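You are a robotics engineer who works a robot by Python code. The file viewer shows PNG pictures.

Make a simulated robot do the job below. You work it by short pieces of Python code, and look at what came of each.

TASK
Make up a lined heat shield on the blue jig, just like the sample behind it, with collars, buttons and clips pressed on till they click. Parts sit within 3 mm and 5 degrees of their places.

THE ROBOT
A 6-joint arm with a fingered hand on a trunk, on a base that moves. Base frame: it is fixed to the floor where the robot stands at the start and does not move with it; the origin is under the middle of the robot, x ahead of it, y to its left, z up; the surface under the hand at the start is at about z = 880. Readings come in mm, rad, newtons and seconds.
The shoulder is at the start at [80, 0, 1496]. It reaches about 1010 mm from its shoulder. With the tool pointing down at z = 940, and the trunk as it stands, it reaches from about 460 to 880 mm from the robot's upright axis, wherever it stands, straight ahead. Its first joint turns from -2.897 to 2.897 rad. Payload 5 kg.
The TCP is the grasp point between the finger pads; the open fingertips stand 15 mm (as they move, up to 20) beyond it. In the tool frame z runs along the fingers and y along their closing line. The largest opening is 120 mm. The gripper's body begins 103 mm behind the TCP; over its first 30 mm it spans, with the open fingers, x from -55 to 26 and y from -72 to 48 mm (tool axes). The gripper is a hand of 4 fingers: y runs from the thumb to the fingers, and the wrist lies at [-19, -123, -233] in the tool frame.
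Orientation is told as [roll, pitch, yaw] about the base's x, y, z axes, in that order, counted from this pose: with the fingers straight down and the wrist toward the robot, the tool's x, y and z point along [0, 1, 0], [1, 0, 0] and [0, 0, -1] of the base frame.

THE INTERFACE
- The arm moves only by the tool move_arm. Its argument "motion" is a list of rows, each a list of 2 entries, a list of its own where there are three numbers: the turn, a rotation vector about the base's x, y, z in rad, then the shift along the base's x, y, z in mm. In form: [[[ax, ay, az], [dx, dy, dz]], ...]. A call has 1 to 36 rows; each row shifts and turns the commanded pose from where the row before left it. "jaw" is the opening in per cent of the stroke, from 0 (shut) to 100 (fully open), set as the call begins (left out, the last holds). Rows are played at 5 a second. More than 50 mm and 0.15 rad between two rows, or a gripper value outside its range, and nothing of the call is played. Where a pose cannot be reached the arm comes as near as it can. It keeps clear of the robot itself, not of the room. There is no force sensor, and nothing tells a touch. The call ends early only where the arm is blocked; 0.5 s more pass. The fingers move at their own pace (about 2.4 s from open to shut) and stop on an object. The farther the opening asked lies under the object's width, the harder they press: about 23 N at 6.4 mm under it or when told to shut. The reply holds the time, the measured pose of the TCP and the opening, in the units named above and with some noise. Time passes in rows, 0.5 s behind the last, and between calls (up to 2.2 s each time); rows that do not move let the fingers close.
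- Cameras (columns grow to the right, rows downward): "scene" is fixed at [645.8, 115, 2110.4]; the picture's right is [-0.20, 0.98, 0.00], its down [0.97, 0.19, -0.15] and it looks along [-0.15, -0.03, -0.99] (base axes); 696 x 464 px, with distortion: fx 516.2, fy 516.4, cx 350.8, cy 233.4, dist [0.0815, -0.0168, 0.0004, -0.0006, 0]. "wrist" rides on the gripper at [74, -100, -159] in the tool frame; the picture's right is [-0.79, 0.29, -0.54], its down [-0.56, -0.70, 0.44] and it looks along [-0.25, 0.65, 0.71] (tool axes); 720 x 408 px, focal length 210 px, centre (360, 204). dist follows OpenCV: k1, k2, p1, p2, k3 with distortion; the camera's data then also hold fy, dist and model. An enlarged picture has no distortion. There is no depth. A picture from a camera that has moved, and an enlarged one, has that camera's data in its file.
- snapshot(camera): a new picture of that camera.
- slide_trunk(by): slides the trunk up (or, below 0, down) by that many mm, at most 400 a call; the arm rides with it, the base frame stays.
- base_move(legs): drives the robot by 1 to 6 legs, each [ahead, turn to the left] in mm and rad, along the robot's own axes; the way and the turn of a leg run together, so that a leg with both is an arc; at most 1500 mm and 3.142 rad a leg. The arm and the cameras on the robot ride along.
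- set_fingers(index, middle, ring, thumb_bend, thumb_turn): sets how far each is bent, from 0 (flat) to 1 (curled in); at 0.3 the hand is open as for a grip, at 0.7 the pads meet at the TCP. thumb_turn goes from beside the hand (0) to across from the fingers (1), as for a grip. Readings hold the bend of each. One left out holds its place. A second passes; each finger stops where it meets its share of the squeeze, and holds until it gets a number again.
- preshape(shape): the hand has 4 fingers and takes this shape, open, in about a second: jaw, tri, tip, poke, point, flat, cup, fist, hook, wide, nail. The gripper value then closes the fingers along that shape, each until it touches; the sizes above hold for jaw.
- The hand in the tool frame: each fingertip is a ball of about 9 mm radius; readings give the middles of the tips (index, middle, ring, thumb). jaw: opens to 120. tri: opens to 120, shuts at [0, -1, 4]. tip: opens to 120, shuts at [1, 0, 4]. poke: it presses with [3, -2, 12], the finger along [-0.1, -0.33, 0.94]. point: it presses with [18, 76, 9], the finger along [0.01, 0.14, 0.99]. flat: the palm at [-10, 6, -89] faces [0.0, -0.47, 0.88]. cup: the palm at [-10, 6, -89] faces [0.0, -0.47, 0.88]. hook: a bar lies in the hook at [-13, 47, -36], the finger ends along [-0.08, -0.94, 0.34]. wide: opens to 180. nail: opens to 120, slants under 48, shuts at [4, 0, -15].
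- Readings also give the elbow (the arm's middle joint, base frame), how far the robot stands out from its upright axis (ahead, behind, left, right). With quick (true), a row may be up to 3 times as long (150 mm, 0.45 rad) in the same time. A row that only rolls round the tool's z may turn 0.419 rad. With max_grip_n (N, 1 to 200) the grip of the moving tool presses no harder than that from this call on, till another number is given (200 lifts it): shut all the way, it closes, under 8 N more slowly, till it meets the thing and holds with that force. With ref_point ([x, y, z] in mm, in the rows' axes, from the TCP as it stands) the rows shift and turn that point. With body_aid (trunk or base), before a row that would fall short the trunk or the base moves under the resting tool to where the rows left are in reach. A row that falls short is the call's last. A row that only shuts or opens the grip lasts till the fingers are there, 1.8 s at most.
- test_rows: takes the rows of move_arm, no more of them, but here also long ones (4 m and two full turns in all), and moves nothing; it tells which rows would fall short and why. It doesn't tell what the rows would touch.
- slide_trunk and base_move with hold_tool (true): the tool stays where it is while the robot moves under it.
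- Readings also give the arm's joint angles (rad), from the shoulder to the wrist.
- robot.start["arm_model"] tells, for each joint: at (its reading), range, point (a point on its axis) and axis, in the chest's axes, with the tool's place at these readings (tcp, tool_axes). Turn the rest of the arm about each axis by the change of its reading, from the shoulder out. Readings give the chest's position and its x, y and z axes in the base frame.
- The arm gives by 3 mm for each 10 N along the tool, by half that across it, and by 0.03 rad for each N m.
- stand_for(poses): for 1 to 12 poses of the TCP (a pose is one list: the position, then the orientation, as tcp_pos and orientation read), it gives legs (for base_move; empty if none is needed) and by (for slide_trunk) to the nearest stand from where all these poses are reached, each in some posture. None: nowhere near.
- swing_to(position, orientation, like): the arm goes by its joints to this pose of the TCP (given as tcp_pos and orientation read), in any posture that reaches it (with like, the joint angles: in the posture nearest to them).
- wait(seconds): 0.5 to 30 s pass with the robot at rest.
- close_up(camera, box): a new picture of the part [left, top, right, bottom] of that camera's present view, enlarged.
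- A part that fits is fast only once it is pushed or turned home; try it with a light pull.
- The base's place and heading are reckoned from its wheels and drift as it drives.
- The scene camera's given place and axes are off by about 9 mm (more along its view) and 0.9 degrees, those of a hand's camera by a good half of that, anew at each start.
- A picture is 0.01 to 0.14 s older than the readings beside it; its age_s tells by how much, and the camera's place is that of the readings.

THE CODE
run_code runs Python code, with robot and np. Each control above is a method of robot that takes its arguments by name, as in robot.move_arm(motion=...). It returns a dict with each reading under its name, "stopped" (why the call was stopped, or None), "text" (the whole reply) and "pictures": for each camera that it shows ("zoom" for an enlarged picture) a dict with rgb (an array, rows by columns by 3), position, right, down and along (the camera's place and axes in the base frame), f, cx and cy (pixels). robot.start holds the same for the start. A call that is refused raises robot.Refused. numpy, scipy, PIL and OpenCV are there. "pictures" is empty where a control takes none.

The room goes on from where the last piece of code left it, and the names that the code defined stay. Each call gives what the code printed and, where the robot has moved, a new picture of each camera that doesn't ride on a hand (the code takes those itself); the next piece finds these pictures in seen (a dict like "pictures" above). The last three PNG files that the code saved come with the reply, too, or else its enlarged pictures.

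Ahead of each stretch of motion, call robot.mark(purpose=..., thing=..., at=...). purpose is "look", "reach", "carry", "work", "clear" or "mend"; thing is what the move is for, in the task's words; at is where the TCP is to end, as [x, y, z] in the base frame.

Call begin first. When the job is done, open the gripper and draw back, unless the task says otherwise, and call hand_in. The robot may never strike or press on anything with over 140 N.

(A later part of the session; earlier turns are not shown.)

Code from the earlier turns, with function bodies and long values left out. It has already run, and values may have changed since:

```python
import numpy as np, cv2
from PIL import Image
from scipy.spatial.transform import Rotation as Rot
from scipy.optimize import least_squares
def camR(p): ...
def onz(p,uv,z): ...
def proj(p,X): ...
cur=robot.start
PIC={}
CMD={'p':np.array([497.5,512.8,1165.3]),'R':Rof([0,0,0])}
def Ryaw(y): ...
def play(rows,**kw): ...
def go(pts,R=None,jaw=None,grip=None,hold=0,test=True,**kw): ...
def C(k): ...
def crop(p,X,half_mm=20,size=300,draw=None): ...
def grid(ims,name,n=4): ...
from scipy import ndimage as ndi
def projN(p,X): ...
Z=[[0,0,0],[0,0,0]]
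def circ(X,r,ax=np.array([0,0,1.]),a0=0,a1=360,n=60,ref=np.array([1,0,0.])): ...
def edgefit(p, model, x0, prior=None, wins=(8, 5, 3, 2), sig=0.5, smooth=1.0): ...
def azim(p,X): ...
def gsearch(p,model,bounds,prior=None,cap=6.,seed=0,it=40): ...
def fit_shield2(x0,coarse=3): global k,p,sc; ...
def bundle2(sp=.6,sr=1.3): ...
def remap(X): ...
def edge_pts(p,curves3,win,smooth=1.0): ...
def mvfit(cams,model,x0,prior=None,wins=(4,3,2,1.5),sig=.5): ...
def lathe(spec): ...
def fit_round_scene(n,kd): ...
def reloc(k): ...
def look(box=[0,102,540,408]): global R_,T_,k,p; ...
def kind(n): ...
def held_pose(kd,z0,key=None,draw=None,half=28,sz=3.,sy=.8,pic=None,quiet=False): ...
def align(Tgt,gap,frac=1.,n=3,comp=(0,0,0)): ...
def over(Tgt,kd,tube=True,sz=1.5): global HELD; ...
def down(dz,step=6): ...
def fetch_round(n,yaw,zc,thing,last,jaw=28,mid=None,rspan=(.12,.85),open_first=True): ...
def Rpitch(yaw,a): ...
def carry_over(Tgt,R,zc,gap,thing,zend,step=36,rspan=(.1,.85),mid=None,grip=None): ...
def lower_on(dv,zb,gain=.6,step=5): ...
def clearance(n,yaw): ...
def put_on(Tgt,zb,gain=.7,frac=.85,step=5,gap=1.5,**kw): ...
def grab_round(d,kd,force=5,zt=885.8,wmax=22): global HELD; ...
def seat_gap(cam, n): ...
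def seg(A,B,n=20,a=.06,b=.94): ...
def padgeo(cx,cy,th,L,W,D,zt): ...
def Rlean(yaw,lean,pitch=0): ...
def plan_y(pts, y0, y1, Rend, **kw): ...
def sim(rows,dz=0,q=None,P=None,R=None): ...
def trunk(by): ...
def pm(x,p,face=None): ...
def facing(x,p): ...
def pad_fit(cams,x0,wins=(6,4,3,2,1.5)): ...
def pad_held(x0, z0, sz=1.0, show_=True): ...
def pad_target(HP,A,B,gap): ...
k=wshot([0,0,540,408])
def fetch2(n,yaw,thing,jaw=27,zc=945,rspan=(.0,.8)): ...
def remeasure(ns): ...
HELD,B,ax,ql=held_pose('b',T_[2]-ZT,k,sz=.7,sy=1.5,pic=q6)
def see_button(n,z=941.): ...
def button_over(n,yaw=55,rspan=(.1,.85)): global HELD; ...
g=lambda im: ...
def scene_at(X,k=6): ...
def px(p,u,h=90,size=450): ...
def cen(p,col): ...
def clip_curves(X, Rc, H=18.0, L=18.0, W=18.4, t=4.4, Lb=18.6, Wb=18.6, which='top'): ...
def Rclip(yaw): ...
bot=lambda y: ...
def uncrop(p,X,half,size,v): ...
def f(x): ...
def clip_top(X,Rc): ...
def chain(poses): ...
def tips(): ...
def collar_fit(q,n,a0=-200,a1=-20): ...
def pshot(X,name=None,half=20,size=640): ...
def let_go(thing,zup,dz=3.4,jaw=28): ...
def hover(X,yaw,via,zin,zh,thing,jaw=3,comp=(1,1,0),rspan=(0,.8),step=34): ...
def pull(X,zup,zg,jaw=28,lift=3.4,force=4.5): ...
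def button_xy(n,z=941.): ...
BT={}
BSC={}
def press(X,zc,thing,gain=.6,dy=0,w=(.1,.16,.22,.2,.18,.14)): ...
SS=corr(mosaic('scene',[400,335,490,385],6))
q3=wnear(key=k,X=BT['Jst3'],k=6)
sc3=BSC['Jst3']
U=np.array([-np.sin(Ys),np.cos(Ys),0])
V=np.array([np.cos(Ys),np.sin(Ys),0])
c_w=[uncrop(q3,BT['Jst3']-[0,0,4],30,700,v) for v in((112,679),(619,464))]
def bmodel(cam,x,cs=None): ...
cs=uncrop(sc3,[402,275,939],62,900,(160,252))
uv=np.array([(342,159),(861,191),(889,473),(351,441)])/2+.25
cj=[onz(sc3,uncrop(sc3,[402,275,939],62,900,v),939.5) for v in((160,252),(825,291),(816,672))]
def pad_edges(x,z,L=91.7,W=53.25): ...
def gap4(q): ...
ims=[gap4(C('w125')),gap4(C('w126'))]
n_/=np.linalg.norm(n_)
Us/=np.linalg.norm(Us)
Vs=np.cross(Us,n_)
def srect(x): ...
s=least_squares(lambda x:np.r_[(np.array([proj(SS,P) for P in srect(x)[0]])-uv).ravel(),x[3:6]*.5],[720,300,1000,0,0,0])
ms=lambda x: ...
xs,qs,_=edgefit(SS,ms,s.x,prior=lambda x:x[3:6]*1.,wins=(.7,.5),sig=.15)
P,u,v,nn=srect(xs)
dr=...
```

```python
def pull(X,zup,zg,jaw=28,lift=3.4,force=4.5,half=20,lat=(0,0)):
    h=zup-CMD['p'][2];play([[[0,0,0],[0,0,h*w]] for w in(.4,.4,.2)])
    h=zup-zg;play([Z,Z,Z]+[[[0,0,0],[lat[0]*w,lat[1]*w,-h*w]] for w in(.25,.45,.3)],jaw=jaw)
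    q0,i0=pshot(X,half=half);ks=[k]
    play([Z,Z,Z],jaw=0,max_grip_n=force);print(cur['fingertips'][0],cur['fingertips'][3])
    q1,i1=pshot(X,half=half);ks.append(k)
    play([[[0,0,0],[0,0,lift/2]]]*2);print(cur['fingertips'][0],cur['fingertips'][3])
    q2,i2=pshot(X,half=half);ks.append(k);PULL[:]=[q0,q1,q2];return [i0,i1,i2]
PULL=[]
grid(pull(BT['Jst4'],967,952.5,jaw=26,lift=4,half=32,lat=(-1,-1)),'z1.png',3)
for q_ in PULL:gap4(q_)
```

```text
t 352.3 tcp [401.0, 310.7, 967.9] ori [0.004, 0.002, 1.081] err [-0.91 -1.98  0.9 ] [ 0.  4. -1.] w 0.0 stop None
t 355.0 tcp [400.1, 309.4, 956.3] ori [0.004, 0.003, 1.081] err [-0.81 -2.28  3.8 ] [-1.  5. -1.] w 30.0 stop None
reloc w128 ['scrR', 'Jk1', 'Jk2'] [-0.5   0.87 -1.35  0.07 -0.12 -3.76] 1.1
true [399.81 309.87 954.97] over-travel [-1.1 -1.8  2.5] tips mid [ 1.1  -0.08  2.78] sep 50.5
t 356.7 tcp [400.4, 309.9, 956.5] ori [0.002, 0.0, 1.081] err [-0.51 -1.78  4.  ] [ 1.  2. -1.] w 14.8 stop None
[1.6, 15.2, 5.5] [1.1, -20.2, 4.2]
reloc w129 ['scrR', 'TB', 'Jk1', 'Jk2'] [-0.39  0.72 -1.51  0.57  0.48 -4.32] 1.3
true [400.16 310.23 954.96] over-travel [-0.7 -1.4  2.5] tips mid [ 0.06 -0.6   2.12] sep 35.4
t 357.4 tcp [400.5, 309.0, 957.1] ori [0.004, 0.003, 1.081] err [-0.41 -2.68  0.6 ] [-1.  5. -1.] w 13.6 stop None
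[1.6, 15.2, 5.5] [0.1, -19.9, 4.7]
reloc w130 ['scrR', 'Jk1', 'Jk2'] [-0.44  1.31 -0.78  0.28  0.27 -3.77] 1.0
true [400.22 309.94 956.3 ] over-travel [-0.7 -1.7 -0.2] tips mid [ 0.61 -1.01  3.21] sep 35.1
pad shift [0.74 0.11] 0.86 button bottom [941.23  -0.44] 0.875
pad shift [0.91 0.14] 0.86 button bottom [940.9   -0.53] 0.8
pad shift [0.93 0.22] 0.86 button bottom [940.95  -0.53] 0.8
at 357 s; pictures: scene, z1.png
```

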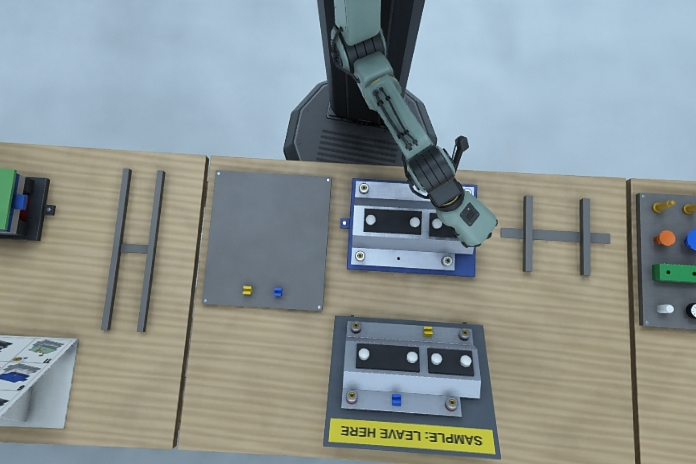

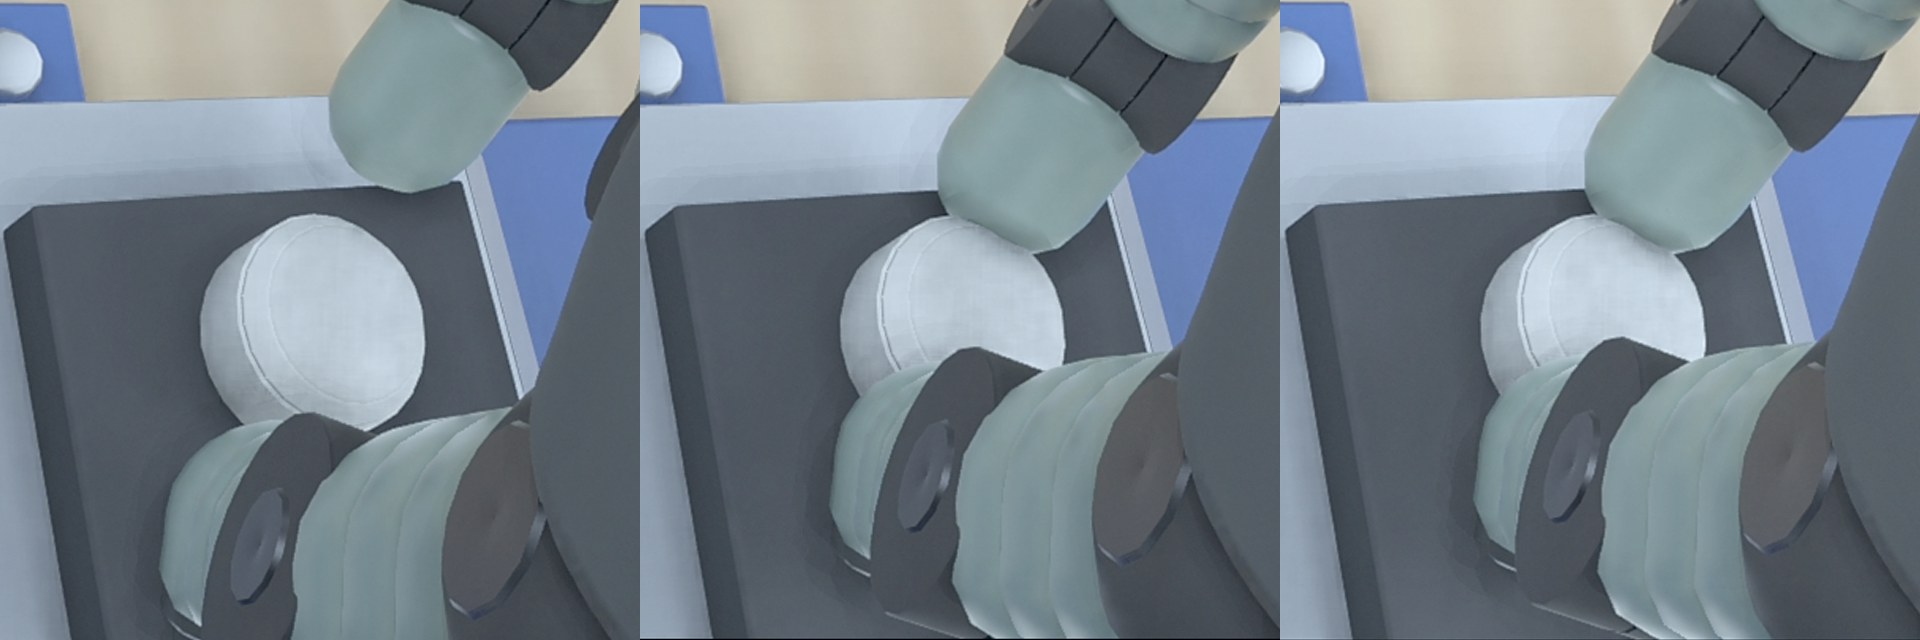

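```python
play([[[0,0,0],[0,0,1.5]]]*2);print(cur['fingertips'][0],cur['fingertips'][3])
q,im=pshot(BT['Jst4'],half=32);gap4(q)
grid([g(crop(PULL[2],BT['Jst4'],32,640)),im],'z1.png',2)
```

```text
t 358.0 tcp [400.9, 309.2, 959.7] ori [0.004, 0.002, 1.081] err [-0.01 -2.48  0.2 ] [ 0.  4. -1.] w 14.8 stop None
[2.3, 11.7, 3.8] [-0.1, -14.6, 2.8]
reloc w131 ['scrR', 'Jk1', 'Jk2'] [-0.67  0.85  0.43  0.03 -0.38 -4.09] 1.1
true [400.5  309.6  960.17] over-travel [-0.4 -2.1  0.7] tips mid [ 1.12 -0.44  8.88] sep 26.4
pad shift [0.87 0.12] 0.86 button bottom [940.94  -0.46] 0.85
at 358 s; pictures: scene, z1.png
```

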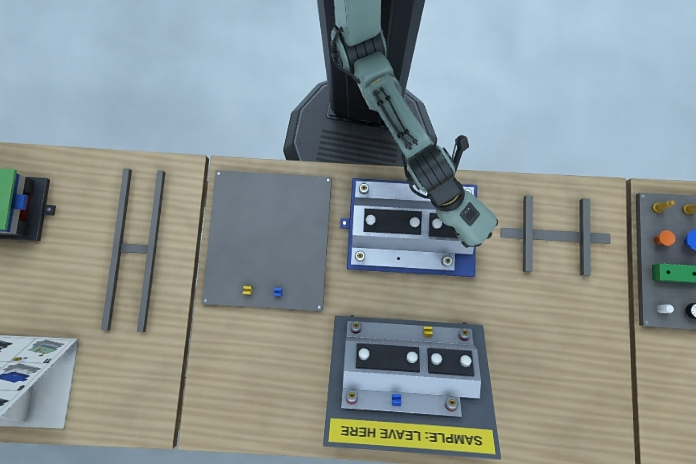

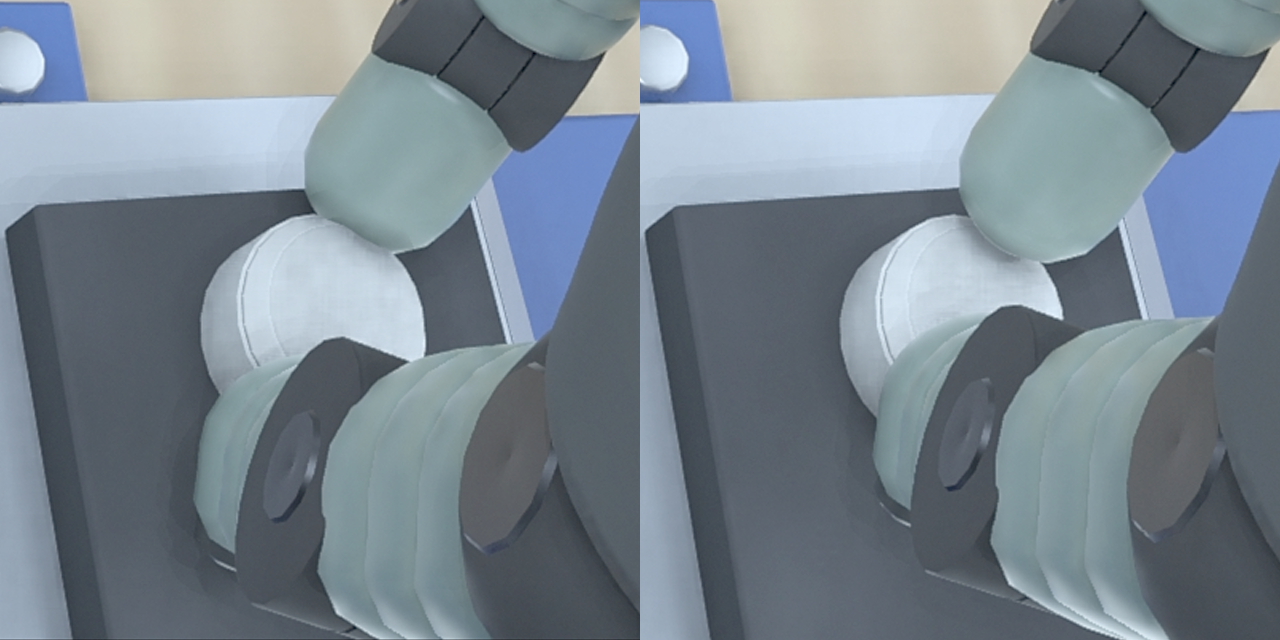

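```python
def prof(cam,A,B,dirv,rng=2.5,n=101):
    # mean brightness across an edge A-B, as a function of the shift along dirv (mm)
    t=np.linspace(-rng,rng,n);P=seg(A,B,40,0,1);out=[]
    for s_ in t:
        Uv=(projN(cam,P+dirv*s_)-.5).astype(np.float32)[None]
        out.append(cv2.remap(cam['rgb'].astype(np.float32).mean(2),Uv[...,0],Uv[...,1],cv2.INTER_CUBIC).mean())
    return t,np.array(out)
import matplotlib;matplotlib.use('Agg');import matplotlib.pyplot as plt
fig,ax=plt.subplots(3,3,figsize=(15,10))
e0=(cj[1]-cj[0])/np.linalg.norm(cj[1]-cj[0]);v0=np.array([e0[1],-e0[0],0])
def edges(cam,O,e,v,nn,row,rn=(70,90),rf=(84,90)):
    for j,(vv,r_) in enumerate(((0,rn),(53.25,rf))):
        t,b=prof(cam,O+e*r_[0]+v*vv,O+e*r_[1]+v*vv,v,3);ax[row,j].plot(t,b);ax[row,j].plot(t,np.gradient(b,t)*.5+b.mean());ax[row,j].grid()
edges(PULL[0],cj[0],e0,v0,None,0);edges(BSC['Jst4'],cj[0],e0,v0,None,1,rf=(70,90))
edges(SS,P[0]+0,u,v,nn,2,rf=(70,90)) if False else None
for h in(939.5,940.5,941.5):
    r=[]
    for cam,w,sg in((PULL[0],(12,6,3,2),.5),(BSC['Jst4'],(.7,.5),.15)):
        x,ql,_=edgefit(cam,lambda x:bmodel(cam,[x[0],x[1],h]),BT['Jst4'][:2]+([.9,0] if sg==.5 else [0,0]),wins=w,sig=sg);d=np.r_[x,0]-cj[0];r+=[d@e0,d@v0,ql]
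    print(h,np.round(r,2))
plt.savefig('z1.png',dpi=70)
```

```text
Traceback (most recent call last):
  File "code176", line 8, in <module>
    import matplotlib;matplotlib.use('Agg');import matplotlib.pyplot as plt
    ^^^^^^^^^^^^^^^^^
ModuleNotFoundError: No module named 'matplotlib'
at 358 s; pictures: none, as the robot has not moved
```

```python
e0=(cj[1]-cj[0])/np.linalg.norm(cj[1]-cj[0]);v0=np.array([e0[1],-e0[0],0])
from scipy.signal import find_peaks
def edges(cam,O,e,v,rn=(70,90),rf=(84,90)):
    for vv,r_ in((0,rn),(53.25,rf)):
        t,b=prof(cam,O+e*r_[0]+v*vv,O+e*r_[1]+v*vv,v,3,121);gd=ndi.gaussian_filter1d(b,2,order=1)/.05
        pk,_=find_peaks(np.abs(gd),height=3);print('  v',vv,[(round(t[i],2),round(gd[i])) for i in pk])
print('wrist');edges(PULL[0],cj[0],e0,v0);print('scene');edges(BSC['Jst4'],cj[0],e0,v0,rf=(70,90))
for h in(939.5,940.5,941.5):
    r=[]
    for cam,w,sg in((PULL[0],(12,6,3,2),.5),(BSC['Jst4'],(.7,.5),.15)):
        x,ql,_=edgefit(cam,lambda x:bmodel(cam,[x[0],x[1],h]),BT['Jst4'][:2]+([.9+(941-h)*.66,0] if sg==.5 else [0,0]),wins=w,sig=sg);d=np.r_[x,0]-cj[0];r+=[d@e0,d@v0,ql]
    print(h,np.round(r,2))
```

```text
wrist
  v 0 [(np.float64(-2.9), -37), (np.float64(-2.65), 5), (np.float64(-2.05), -3), (np.float64(0.4), 35), (np.float64(1.0), 10)]
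  v 53.25 [(np.float64(0.95), -21), (np.float64(1.45), 333), (np.float64(2.25), -196), (np.float64(2.6), 104), (np.float64(2.9), -9)]
scene
  v 0 [(np.float64(-1.4), -10), (np.float64(-0.9), 75), (np.float64(-0.3), -374), (np.float64(0.35), 54), (np.float64(0.9), -7)]
  v 53.25 [(np.float64(-0.3), 6), (np.float64(0.3), -45), (np.float64(0.85), -29), (np.float64(1.6), 200), (np.float64(2.2), -25), (np.float64(2.75), 21)]
939.5 [75.47 27.19  0.85 75.74 25.08  0.95]
940.5 [75.17 26.53  0.85 75.54 25.27  0.95]
941.5 [74.91 25.86  0.87 75.33 25.46  0.95]
at 358 s; pictures: none, as the robot has not moved
```

```python
def hoverb(n,yaw=62,comp=(1,2,0),zup=974,zh=969):
    X=BT[n];R=Ryaw(yaw);P=X-R@[1.5,-2.4,0]+comp;c=CMD['p'].copy()
    robot.mark(purpose='reach',thing='button',at=[P[0],P[1],962.])
    go([(c[0],c[1],zup),(P[0],P[1],zup),(P[0],P[1],zh)],R,rad=12,step=20,jaw=0,grip=200)
    print(cur['fingertips'][0],cur['fingertips'][3]);return pshot(X,half=32)
def gap3(q,n='Jst3'):
    m=lambda x:[seg(cj[0]+[x[0],x[1],-7.8],cj[0]+v0*53+[x[0],x[1],-7.8],20,.05,.3),seg(cj[0]+[x[0],x[1],-7.8],cj[1]+[x[0],x[1],-7.8],30,.03,.45)]
    xp,qp,_=edgefit(q,m,[.8,0],wins=(10,5,3,2))
    X=np.r_[BT[n][:2],941.];a=azim(q,X)
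    mb=lambda x:[circ([X[0]+xp[0],X[1]+xp[1]+x[1],x[0]+.45],10.93,a0=a-75,a1=a+40,n=40)]
    xb,qb,_=edgefit(q,mb,[941,0],wins=(10,5,3,2))
    print('pad shift',xp,qp,'button bottom',xb,qb)
    return g(crop(q,X,36,600,[(np.vstack(m(xp)+mb(xb))[::2],(255,0,0))]))
q,im0=hoverb('Jst3');i0=gap3(C(k))
a,b=tips();assert np.linalg.norm(((a+b)/2-BT['Jst3'])[:2])<4.5
q,im1=press(BT['Jst3'],952.5,'button',gain=.7);i1=gap3(C(k))
grid([i0,i1],'z1.png',2)
```

```text
t 359.9 tcp [406.4, 253.3, 968.5] ori [0.003, 0.003, 1.081] err [-2.77 -0.25 -0.5 ] [-1.  4. -1.] w 0.0 stop None
[3.0, 5.3, 5.4] [-0.6, -5.7, 2.8]
reloc w132 ['Jk1', 'Jk2'] [ 1.22 -0.5  -0.33 -0.08  0.13 -2.63] 1.0
true [407.74 252.5  968.15] over-travel [-1.4 -1.  -0.8] tips mid [ 0.85  2.75 16.06] sep 11.9
pad shift [ 0.82 -0.26] 1.0 button bottom [940.99   0.06] 1.0
t 361.6 tcp [408.2, 249.3, 965.2] ori [-0.004, 0.0, 1.081] err [-0.37 -2.32 12.7 ] [-2. -4. -1.] w 0.0 stop None
[3.4, 7.3, 4.8] [-1.2, -5.9, 1.7]
reloc w133 ['Jk1', 'Jk2'] [-0.88  0.59 -0.09  0.64  1.51 -2.92] 1.3
true [407.24 249.67 964.97] over-travel [-1.3 -2.  12.5] tips mid [ 0.88  0.67 13.72] sep 14.3
pad shift [ 0.77 -0.24] 1.0 button bottom [940.95  -0.  ] 1.0
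at 362 s; pictures: scene, z1.png
```

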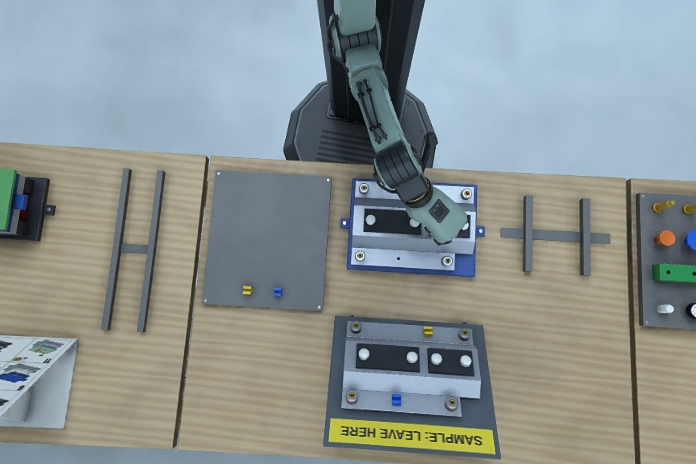

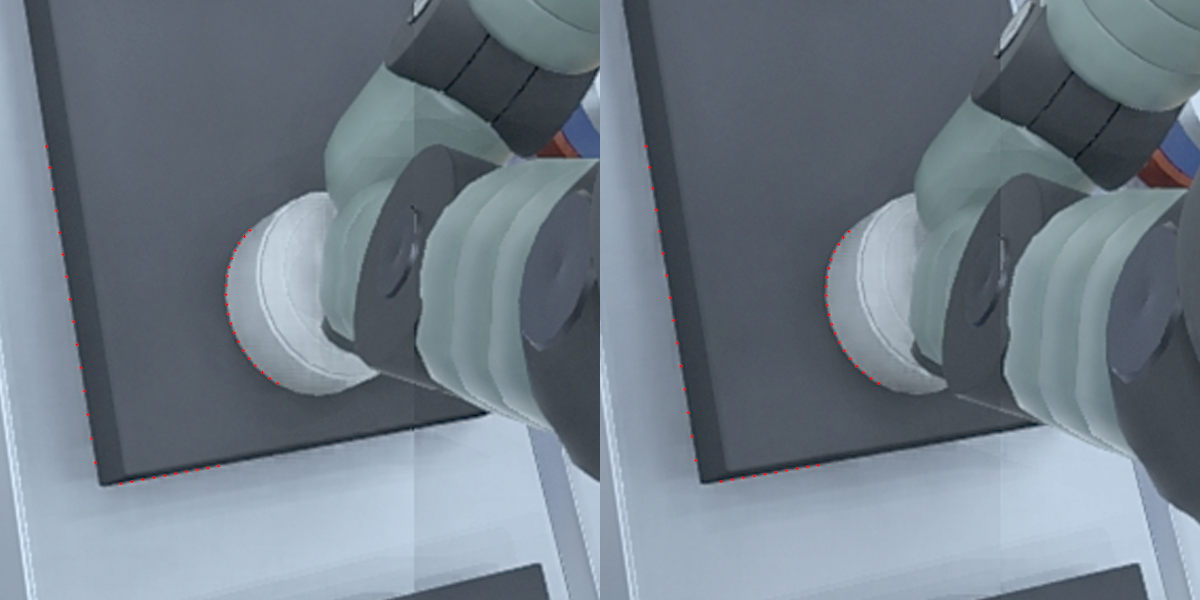

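```python
Image.fromarray(g(robot.snapshot(camera='wrist')['pictures']['wrist']['rgb'])).save('z1.png')
Xs=xs[:3].copy();print(Xs)
cand=[]
for kk in PIC:
    if kk[0]!='w' or PIC[kk].get('rgb') is None:continue
    try:
        c_=C(kk);uu=proj(c_,Xs);d=(camR(c_)@(Xs-c_['position']))[2];H,W_=c_['rgb'].shape[:2]
        if d>50 and 0<uu[0]<W_ and 0<uu[1]<H: cand.append((kk,np.round(c_['position']),round(np.linalg.norm(Xs-c_['position']))))
    except Exception as e: pass
print(len(cand),cand[:60])
if cand:grid([g(crop(C(c_[0]),Xs,120,250)) for c_ in cand[:40]],'z2.png',8)
```

```text
[ 696.06  317.23 1000.83]
47 [('w0', array([ 398.,  585., 1323.]), 514), ('w1', array([ 349.,  373., 1218.]), 413), ('w2', array([ 346.,  111., 1167.]), 439), ('w3', array([ 367.,  -97., 1141.]), 547), ('w4', array([ 347.,  -82., 1103.]), 540), ('w5', array([ 398.,   44., 1102.]), 417), ('w6', array([ 396.,   42., 1095.]), 418), ('w8', array([ 369.,  240., 1102.]), 351), ('w13', array([ 436.,  -12., 1088.]), 429), ('w14', array([ 390.,   53., 1103.]), 417), ('w15', array([ 391.,   50., 1078.]), 413), ('w16', array([ 382.,  223., 1099.]), 342), ('w20', array([ 261.,  -13., 1098.]), 555), ('w42', array([ 439.,    5., 1086.]), 413), ('w43', array([ 438.,    3., 1066.]), 411), ('w68', array([ 436.,   11., 1089.]), 411), ('w74', array([ 294.,  319., 1110.]), 417), ('w75', array([ 294.,  320., 1093.]), 413), ('w79', array([ 315.,  182., 1117.]), 421), ('w80', array([ 317.,  184., 1111.]), 417), ('w88', array([ 292.,  208., 1104.]), 431), ('w89', array([ 296.,  210., 1102.]), 427), ('w90', array([ 296.,  210., 1102.]), 427), ('w91', array([ 296.,  211., 1094.]), 424), ('w94', array([ 300.,  160., 1104.]), 438), ('w95', array([ 303.,  173., 1106.]), 432), ('w96', array([ 307.,  176., 1104.]), 427),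 ('w99', array([ 317.,   51., 1104.]), 474), ('w100', array([ 318.,   52., 1102.]), 473), ('w101', array([ 320.,   52., 1095.]), 470), ('w102', array([ 430.,   -0., 1106.]), 428), ('w103', array([ 430.,   -0., 1106.]), 428), ('w104', array([ 430.,   -0., 1094.]), 425), ('w105', array([ 429.,    0., 1092.]), 425), ('w106', array([ 429.,    0., 1099.]), 426), ('w107', array([ 429.,   -0., 1084.]), 423), ('w108', array([ 429.,   -0., 1084.]), 423), ('w109', array([ 430.,   -0., 1086.]), 423), ('w125', array([ 288.,  253., 1128.]), 432), ('w126', array([ 289.,  256., 1120.]), 428), ('w127', array([ 290.,  257., 1120.]), 428), ('w128', array([ 290.,  257., 1113.]), 426), ('w129', array([ 290.,  257., 1113.]), 426), ('w130', array([ 290.,  257., 1115.]), 426), ('w131', array([ 290.,  256., 1118.]), 427), ('w132', array([ 298.,  199., 1126.]), 434), ('w133', array([ 296.,  196., 1123.]), 435)]
at 362 s; pictures: z1.png, z2.png
```

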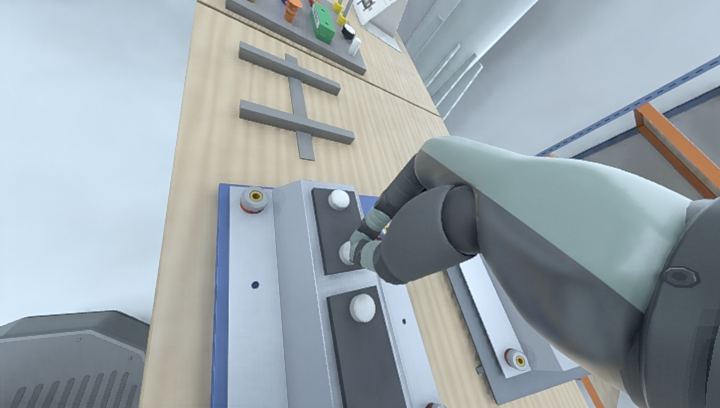

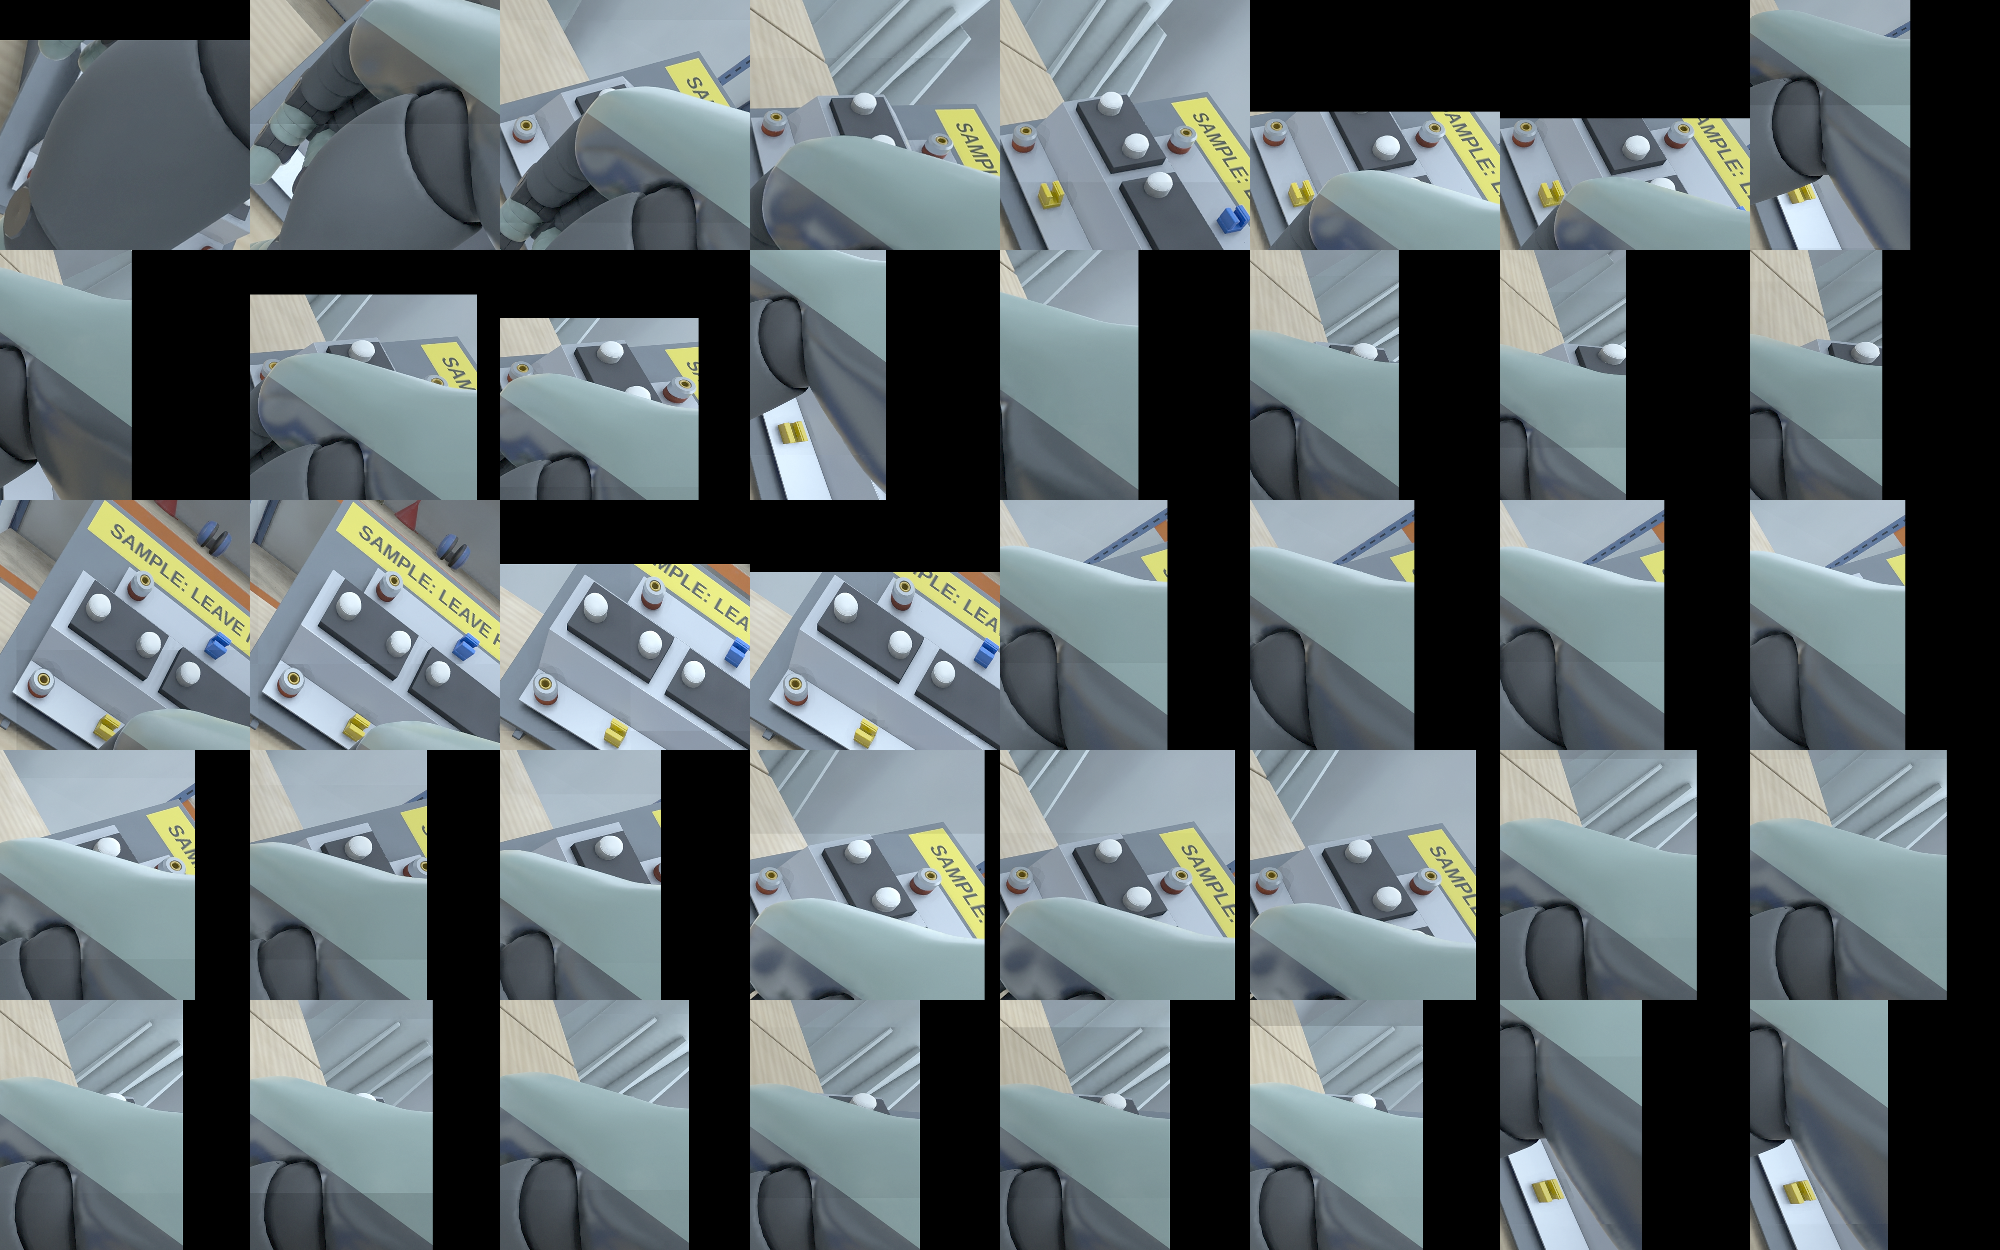

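```python
def pad_meas(cam,O,u,v,nn,sus,W=54.,L=92.,T=8.,rng=8,ur=(.08,.92),ends=(1,-1),bang=(110,250,-70,70)):
    wr=cam['cam']=='wrist' if 'cam' in cam else True
    ray=cam['position']-O;su,sv=ray@u/(ray@nn),ray@v/(ray@nn)
    def m(x):
        Q=O+u*x[0]+v*x[1];c=[]
        for s_ in(1,-1):
            dz=-T*nn*(s_*sv>0);c.append(seg(Q-u*L/2+v*s_*W/2+dz,Q+u*L/2+v*s_*W/2+dz,30,*ur))
            if s_ in ends:dz=-T*nn*(s_*su>0);c.append(seg(Q+u*s_*L/2-v*W/2+dz,Q+u*s_*L/2+v*W/2+dz,16,.08,.92))
        return c
    kw=dict(wins=(2,1.5)) if wr else dict(wins=(.7,.5),sig=.15)
    x,_=gsearch(cam,m,[(-rng,rng)]*2,it=20,cap=15);x,qp,_=edgefit(cam,m,x,**kw);Q=O+u*x[0]+v*x[1];out=[];dr=m(x)
    for s_ in sus:
        B0=Q+u*s_*30;ref=cam['position']-B0
        mb=lambda y:[circ(B0+u*y[0]+v*y[1]+nn*8.3,10.85,nn,bang[0],bang[1],30,ref),circ(B0+u*y[0]+v*y[1]+nn*.45,10.93,nn,bang[2],bang[3],30,ref)]
        y,_=gsearch(cam,mb,[(-4,4)]*2,it=15,cap=15);y,qb,_=edgefit(cam,mb,y,**kw);dr+=mb(y)
        out.append((s_,y[0],y[1],-(ref@u)/(ref@nn),-(ref@v)/(ref@nn),qb,qp))
    return out,g(crop(cam,Q,58,480,[(np.vstack(dr)[::2],(255,0,0))]))
res=[];ims=[]
for nm,cam in [('scene',SS)]+[(kk,C(kk)) for kk in('w74','w75','w79','w80','w4','w100','w101')]:
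    o,im=pad_meas(cam,xs[:3],u,v,nn,(1,-1),rng=10);res+=o;ims.append(im);print(nm,np.round(o,2).tolist())
grid(ims,'z1.png',4)
def solveb(res):
    for s_ in(1,-1):
        r=np.array([a for a in res if a[0]==s_ and a[5]>.7]);
        if len(r)<2:continue
        A=np.vstack([np.c_[np.ones(len(r)),np.zeros(len(r)),r[:,3]],np.c_[np.zeros(len(r)),np.ones(len(r)),r[:,4]]]);b=np.r_[r[:,1],r[:,2]]
        x=np.linalg.lstsq(A,b,rcond=None)[0];print('button',s_,'u,v,h',x.round(2),'res',(A@x-b).round(2))
solveb(res)
```

```text
scene [[1.0, -0.09, -0.51, 0.24, -0.5, 1.0, 0.67], [-1.0, 0.03, -0.5, 0.18, -0.5, 1.0, 0.67]]
w74 [[1.0, -1.37, 0.43, -0.07, 0.93, 1.0, 0.65], [-1.0, -0.51, -0.29, -0.27, 0.93, 1.0, 0.65]]
w75 [[1.0, 0.17, -0.01, -0.08, 1.01, 0.98, 0.71], [-1.0, 0.88, -0.63, -0.29, 1.01, 0.98, 0.71]]
w79 [[1.0, 0.49, 0.7, 0.38, 0.9, 1.0, 0.71], [-1.0, 1.23, -0.14, 0.18, 0.9, 1.0, 0.71]]
w80 [[1.0, 0.43, 0.93, 0.38, 0.92, 1.0, 0.76], [-1.0, 1.24, 0.07, 0.18, 0.92, 1.0, 0.76]]
w4 [[1.0, -1.06, -0.05, 1.31, 0.98, 0.73, 0.72], [-1.0, -0.71, -0.72, 1.1, 0.98, 0.8, 0.72]]
w100 [[1.0, 0.03, 0.03, 0.82, 0.99, 0.83, 0.74], [-1.0, 0.47, -0.74, 0.62, 0.99, 1.0, 0.74]]
w101 [[1.0, -1.14, 0.2, 0.85, 1.02, 0.82, 0.6], [-1.0, -0.66, -0.49, 0.64, 1.02, 0.87, 0.6]]
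button 1 u,v,h [-0.36  0.15  0.08] res [-0.25  1.01 -0.53 -0.81 -0.76  0.81 -0.32  0.86  0.63 -0.2   0.24 -0.48 -0.7   0.28  0.21  0.03]
button -1 u,v,h [ 0.34 -0.18 -0.32] res [ 0.25  0.94 -0.45 -0.94 -0.96  0.7  -0.33  0.8   0.49 -0.19  0.13 -0.33 -0.55  0.23  0.24 -0.02]
at 362 s; pictures: z1.png
```

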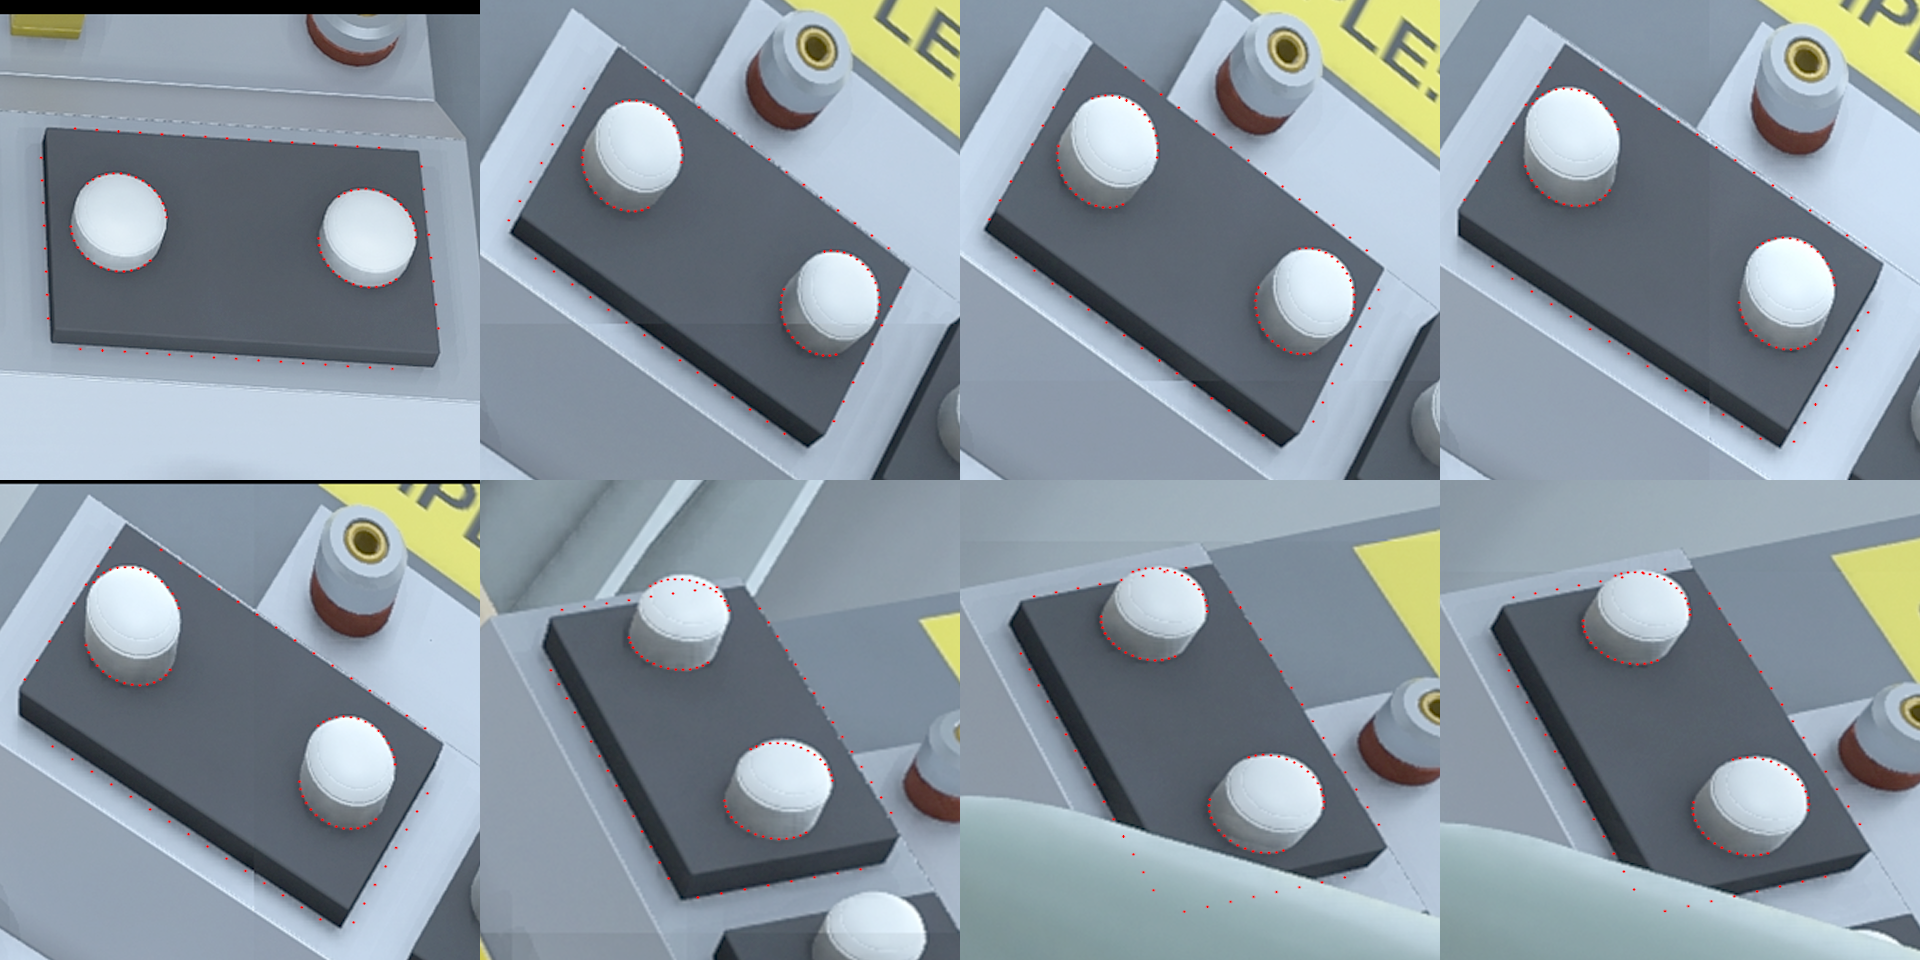

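```python
def joint(cams,O,u,v,nn,x0=None,btn={},urs={},name='z1.png',fix=None,rng=10):
    nC=len(cams);idx={id(c):i for i,c in enumerate(cams)}
    # x: O(3) rot(3) L W T | hA hB du dv | per camera 2
    def model(x,cam):
        i=idx[id(cam)];Rr=Rot.from_rotvec(x[3:6]/100).as_matrix();u_,v_,n_=Rr@u,Rr@v,Rr@nn
        Q=O+x[:3]+u_*x[13+2*i]+v_*x[14+2*i];L,W,T=x[6:9];ray=cam['position']-Q;c=[]
        for s_ in(1,-1):
            for dz in([0,-T] if s_*(ray@v_)>0 else [0]):
                if dz==0 and s_*(ray@v_)>0:continue
                c.append(seg(Q-u_*L/2+v_*s_*W/2+n_*dz,Q+u_*L/2+v_*s_*W/2+n_*dz,30,*urs.get(i,(.06,.94))))
            dz=-T if s_*(ray@u_)>L/2 else 0
            c.append(seg(Q+u_*s_*L/2-v_*W/2+n_*dz,Q+u_*s_*L/2+v_*W/2+n_*dz,16,.08,.92))
        for s_ in btn.get(i,(1,-1)):
            B0=Q+u_*(s_*30+x[11])+v_*x[12]+n_*x[9+(s_<0)];ref=cam['position']-B0
            c+=[circ(B0+n_*8.3,10.85,n_,100,135,8,ref),circ(B0+n_*8.3,10.85,n_,225,260,8,ref),circ(B0+n_*.45,10.93,n_,-70,70,30,ref)]
            if ray@n_/np.linalg.norm(ray)>.75:c.append(circ(B0+n_*8.3,10.85,n_,140,220,16,ref))
        return c
    x=np.r_[0,0,0,0,0,0,90.5,52.5,7.5,.5,.5,0,0,np.zeros(2*nC)] if x0 is None else np.r_[x0,np.zeros(2*nC)]
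    for i,c in enumerate(cams):
        def mm(y):
            z=x.copy();z[13+2*i:15+2*i]=y;return model(z,c)
        x[13+2*i:15+2*i],_=gsearch(c,mm,[(-rng,rng)]*2,it=20,cap=15)
    pr=lambda x:np.r_[x[:3]/10,x[3:6]/(2 if fix is None else fix),x[13:]/1.5]
    x,ql=mvfit(cams,model,x,prior=pr,wins=(4,3,2,1.5,1.5))
    print('O',x[:3].round(1),'rot',x[3:6].round(2),'LWT',x[6:9].round(2),'h',x[9:11].round(2),'du dv',x[11:13].round(2),'cam',x[13:].round(1),'q',round(ql,2))
    grid([g(crop(c,O+x[:3],58,480,[(np.vstack(model(x,c))[::2],(255,0,0))])) for c in cams],name,4);return x
xS=joint([SS]+[C(kk) for kk in('w74','w75','w79','w80','w4')],xs[:3],u,v,nn)
```

```text
O [ 0.4  0.6 -5.1] rot [ 1.09 -1.29  0.02] LWT [91.86 53.87  7.21] h [0.23 0.2 ] du dv [-0.    0.01] cam [ 0.4 -0.2 -0.3  0.1  0.1  1.1 -0.  -0.5 -0.1 -0.5  0.  -0. ] q 1.0
at 362 s; pictures: z1.png
```

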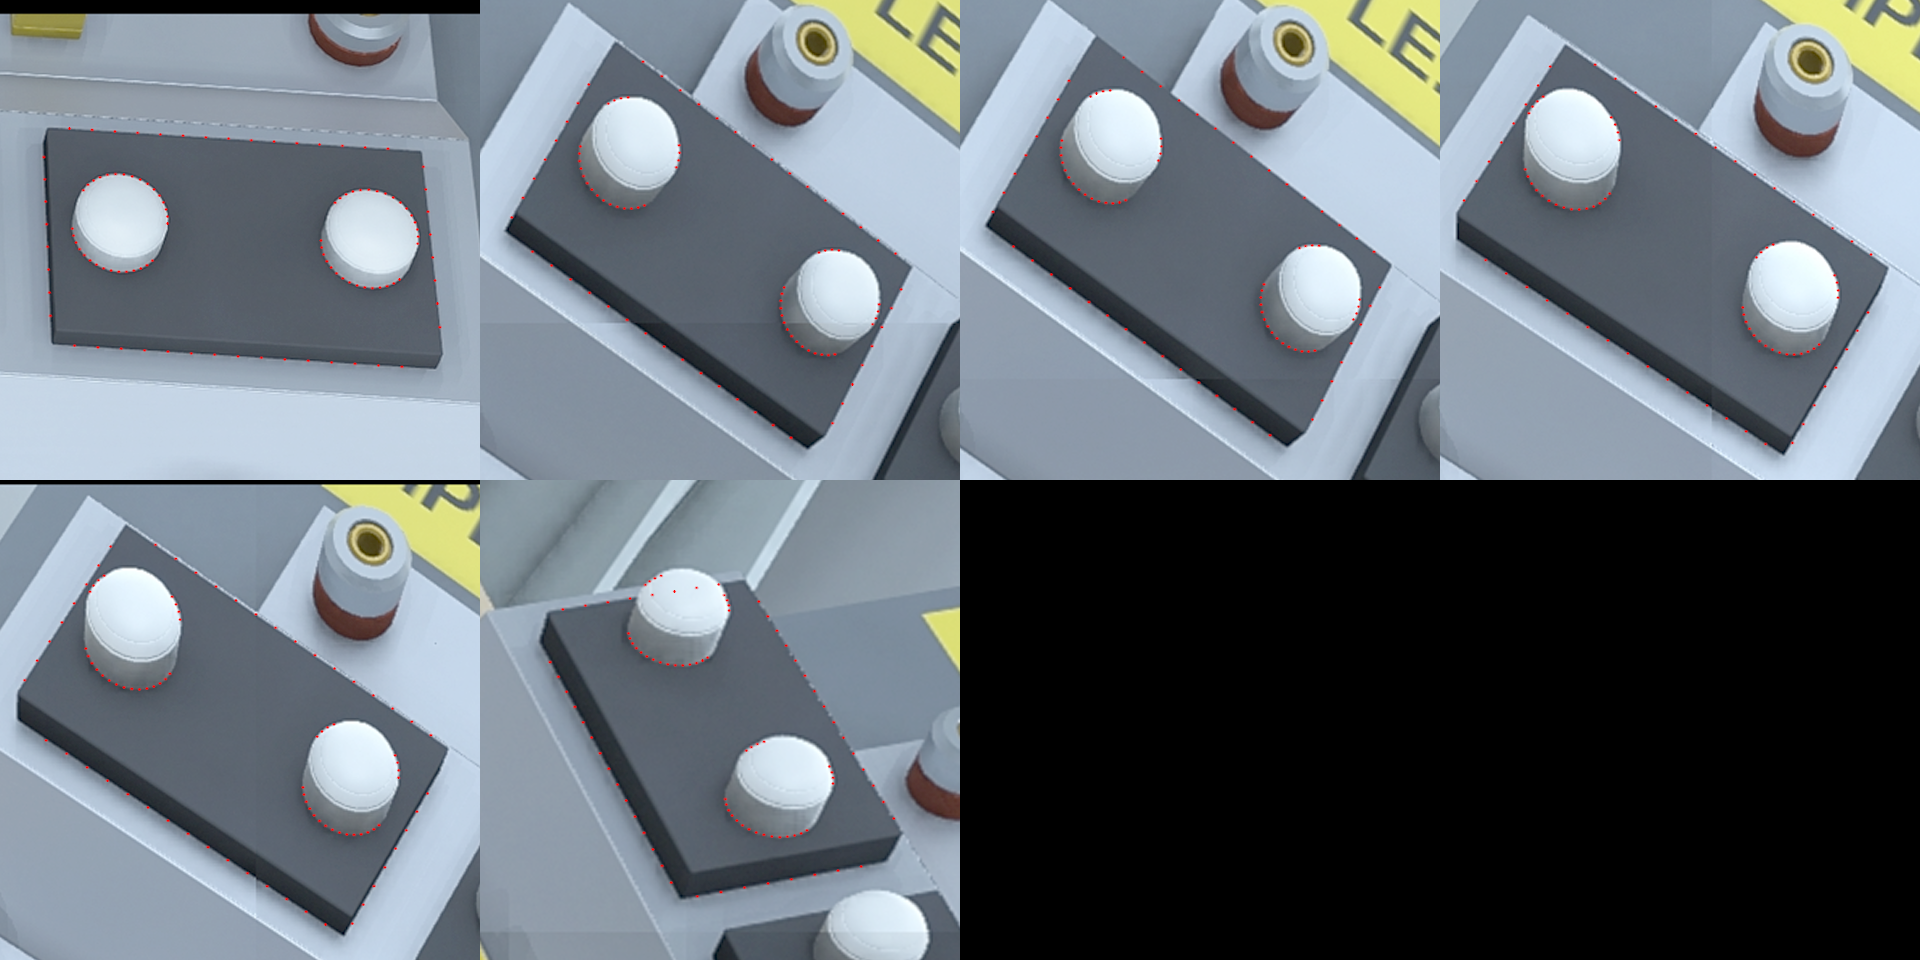

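```python
OJ=(cj[0]+cj[2])/2
xJ=joint([BSC['Jst4'],C('w128'),C('w133'),C('w120'),C('w121'),C('w115'),C('w116')],OJ,e0,v0,np.array([0,0,1.]),x0=np.r_[0,0,0,0,0,0,91.86,53.87,7.2,1,1,0,-1.3],fix=.4,rng=3)
```

```text
O [ 0.4 -0.7  0.8] rot [ 0.21 -0.5   0.27] LWT [91.92 53.99  7.16] h [0.99 1.75] du dv [-0.12 -1.01] cam [ 0.5 -0.1  0.   0.2  0.1 -0.1 -0.2 -0.3 -0.1 -0.3 -0.1  0.2 -0.1  0.3] q 0.82
at 362 s; pictures: z1.png
```

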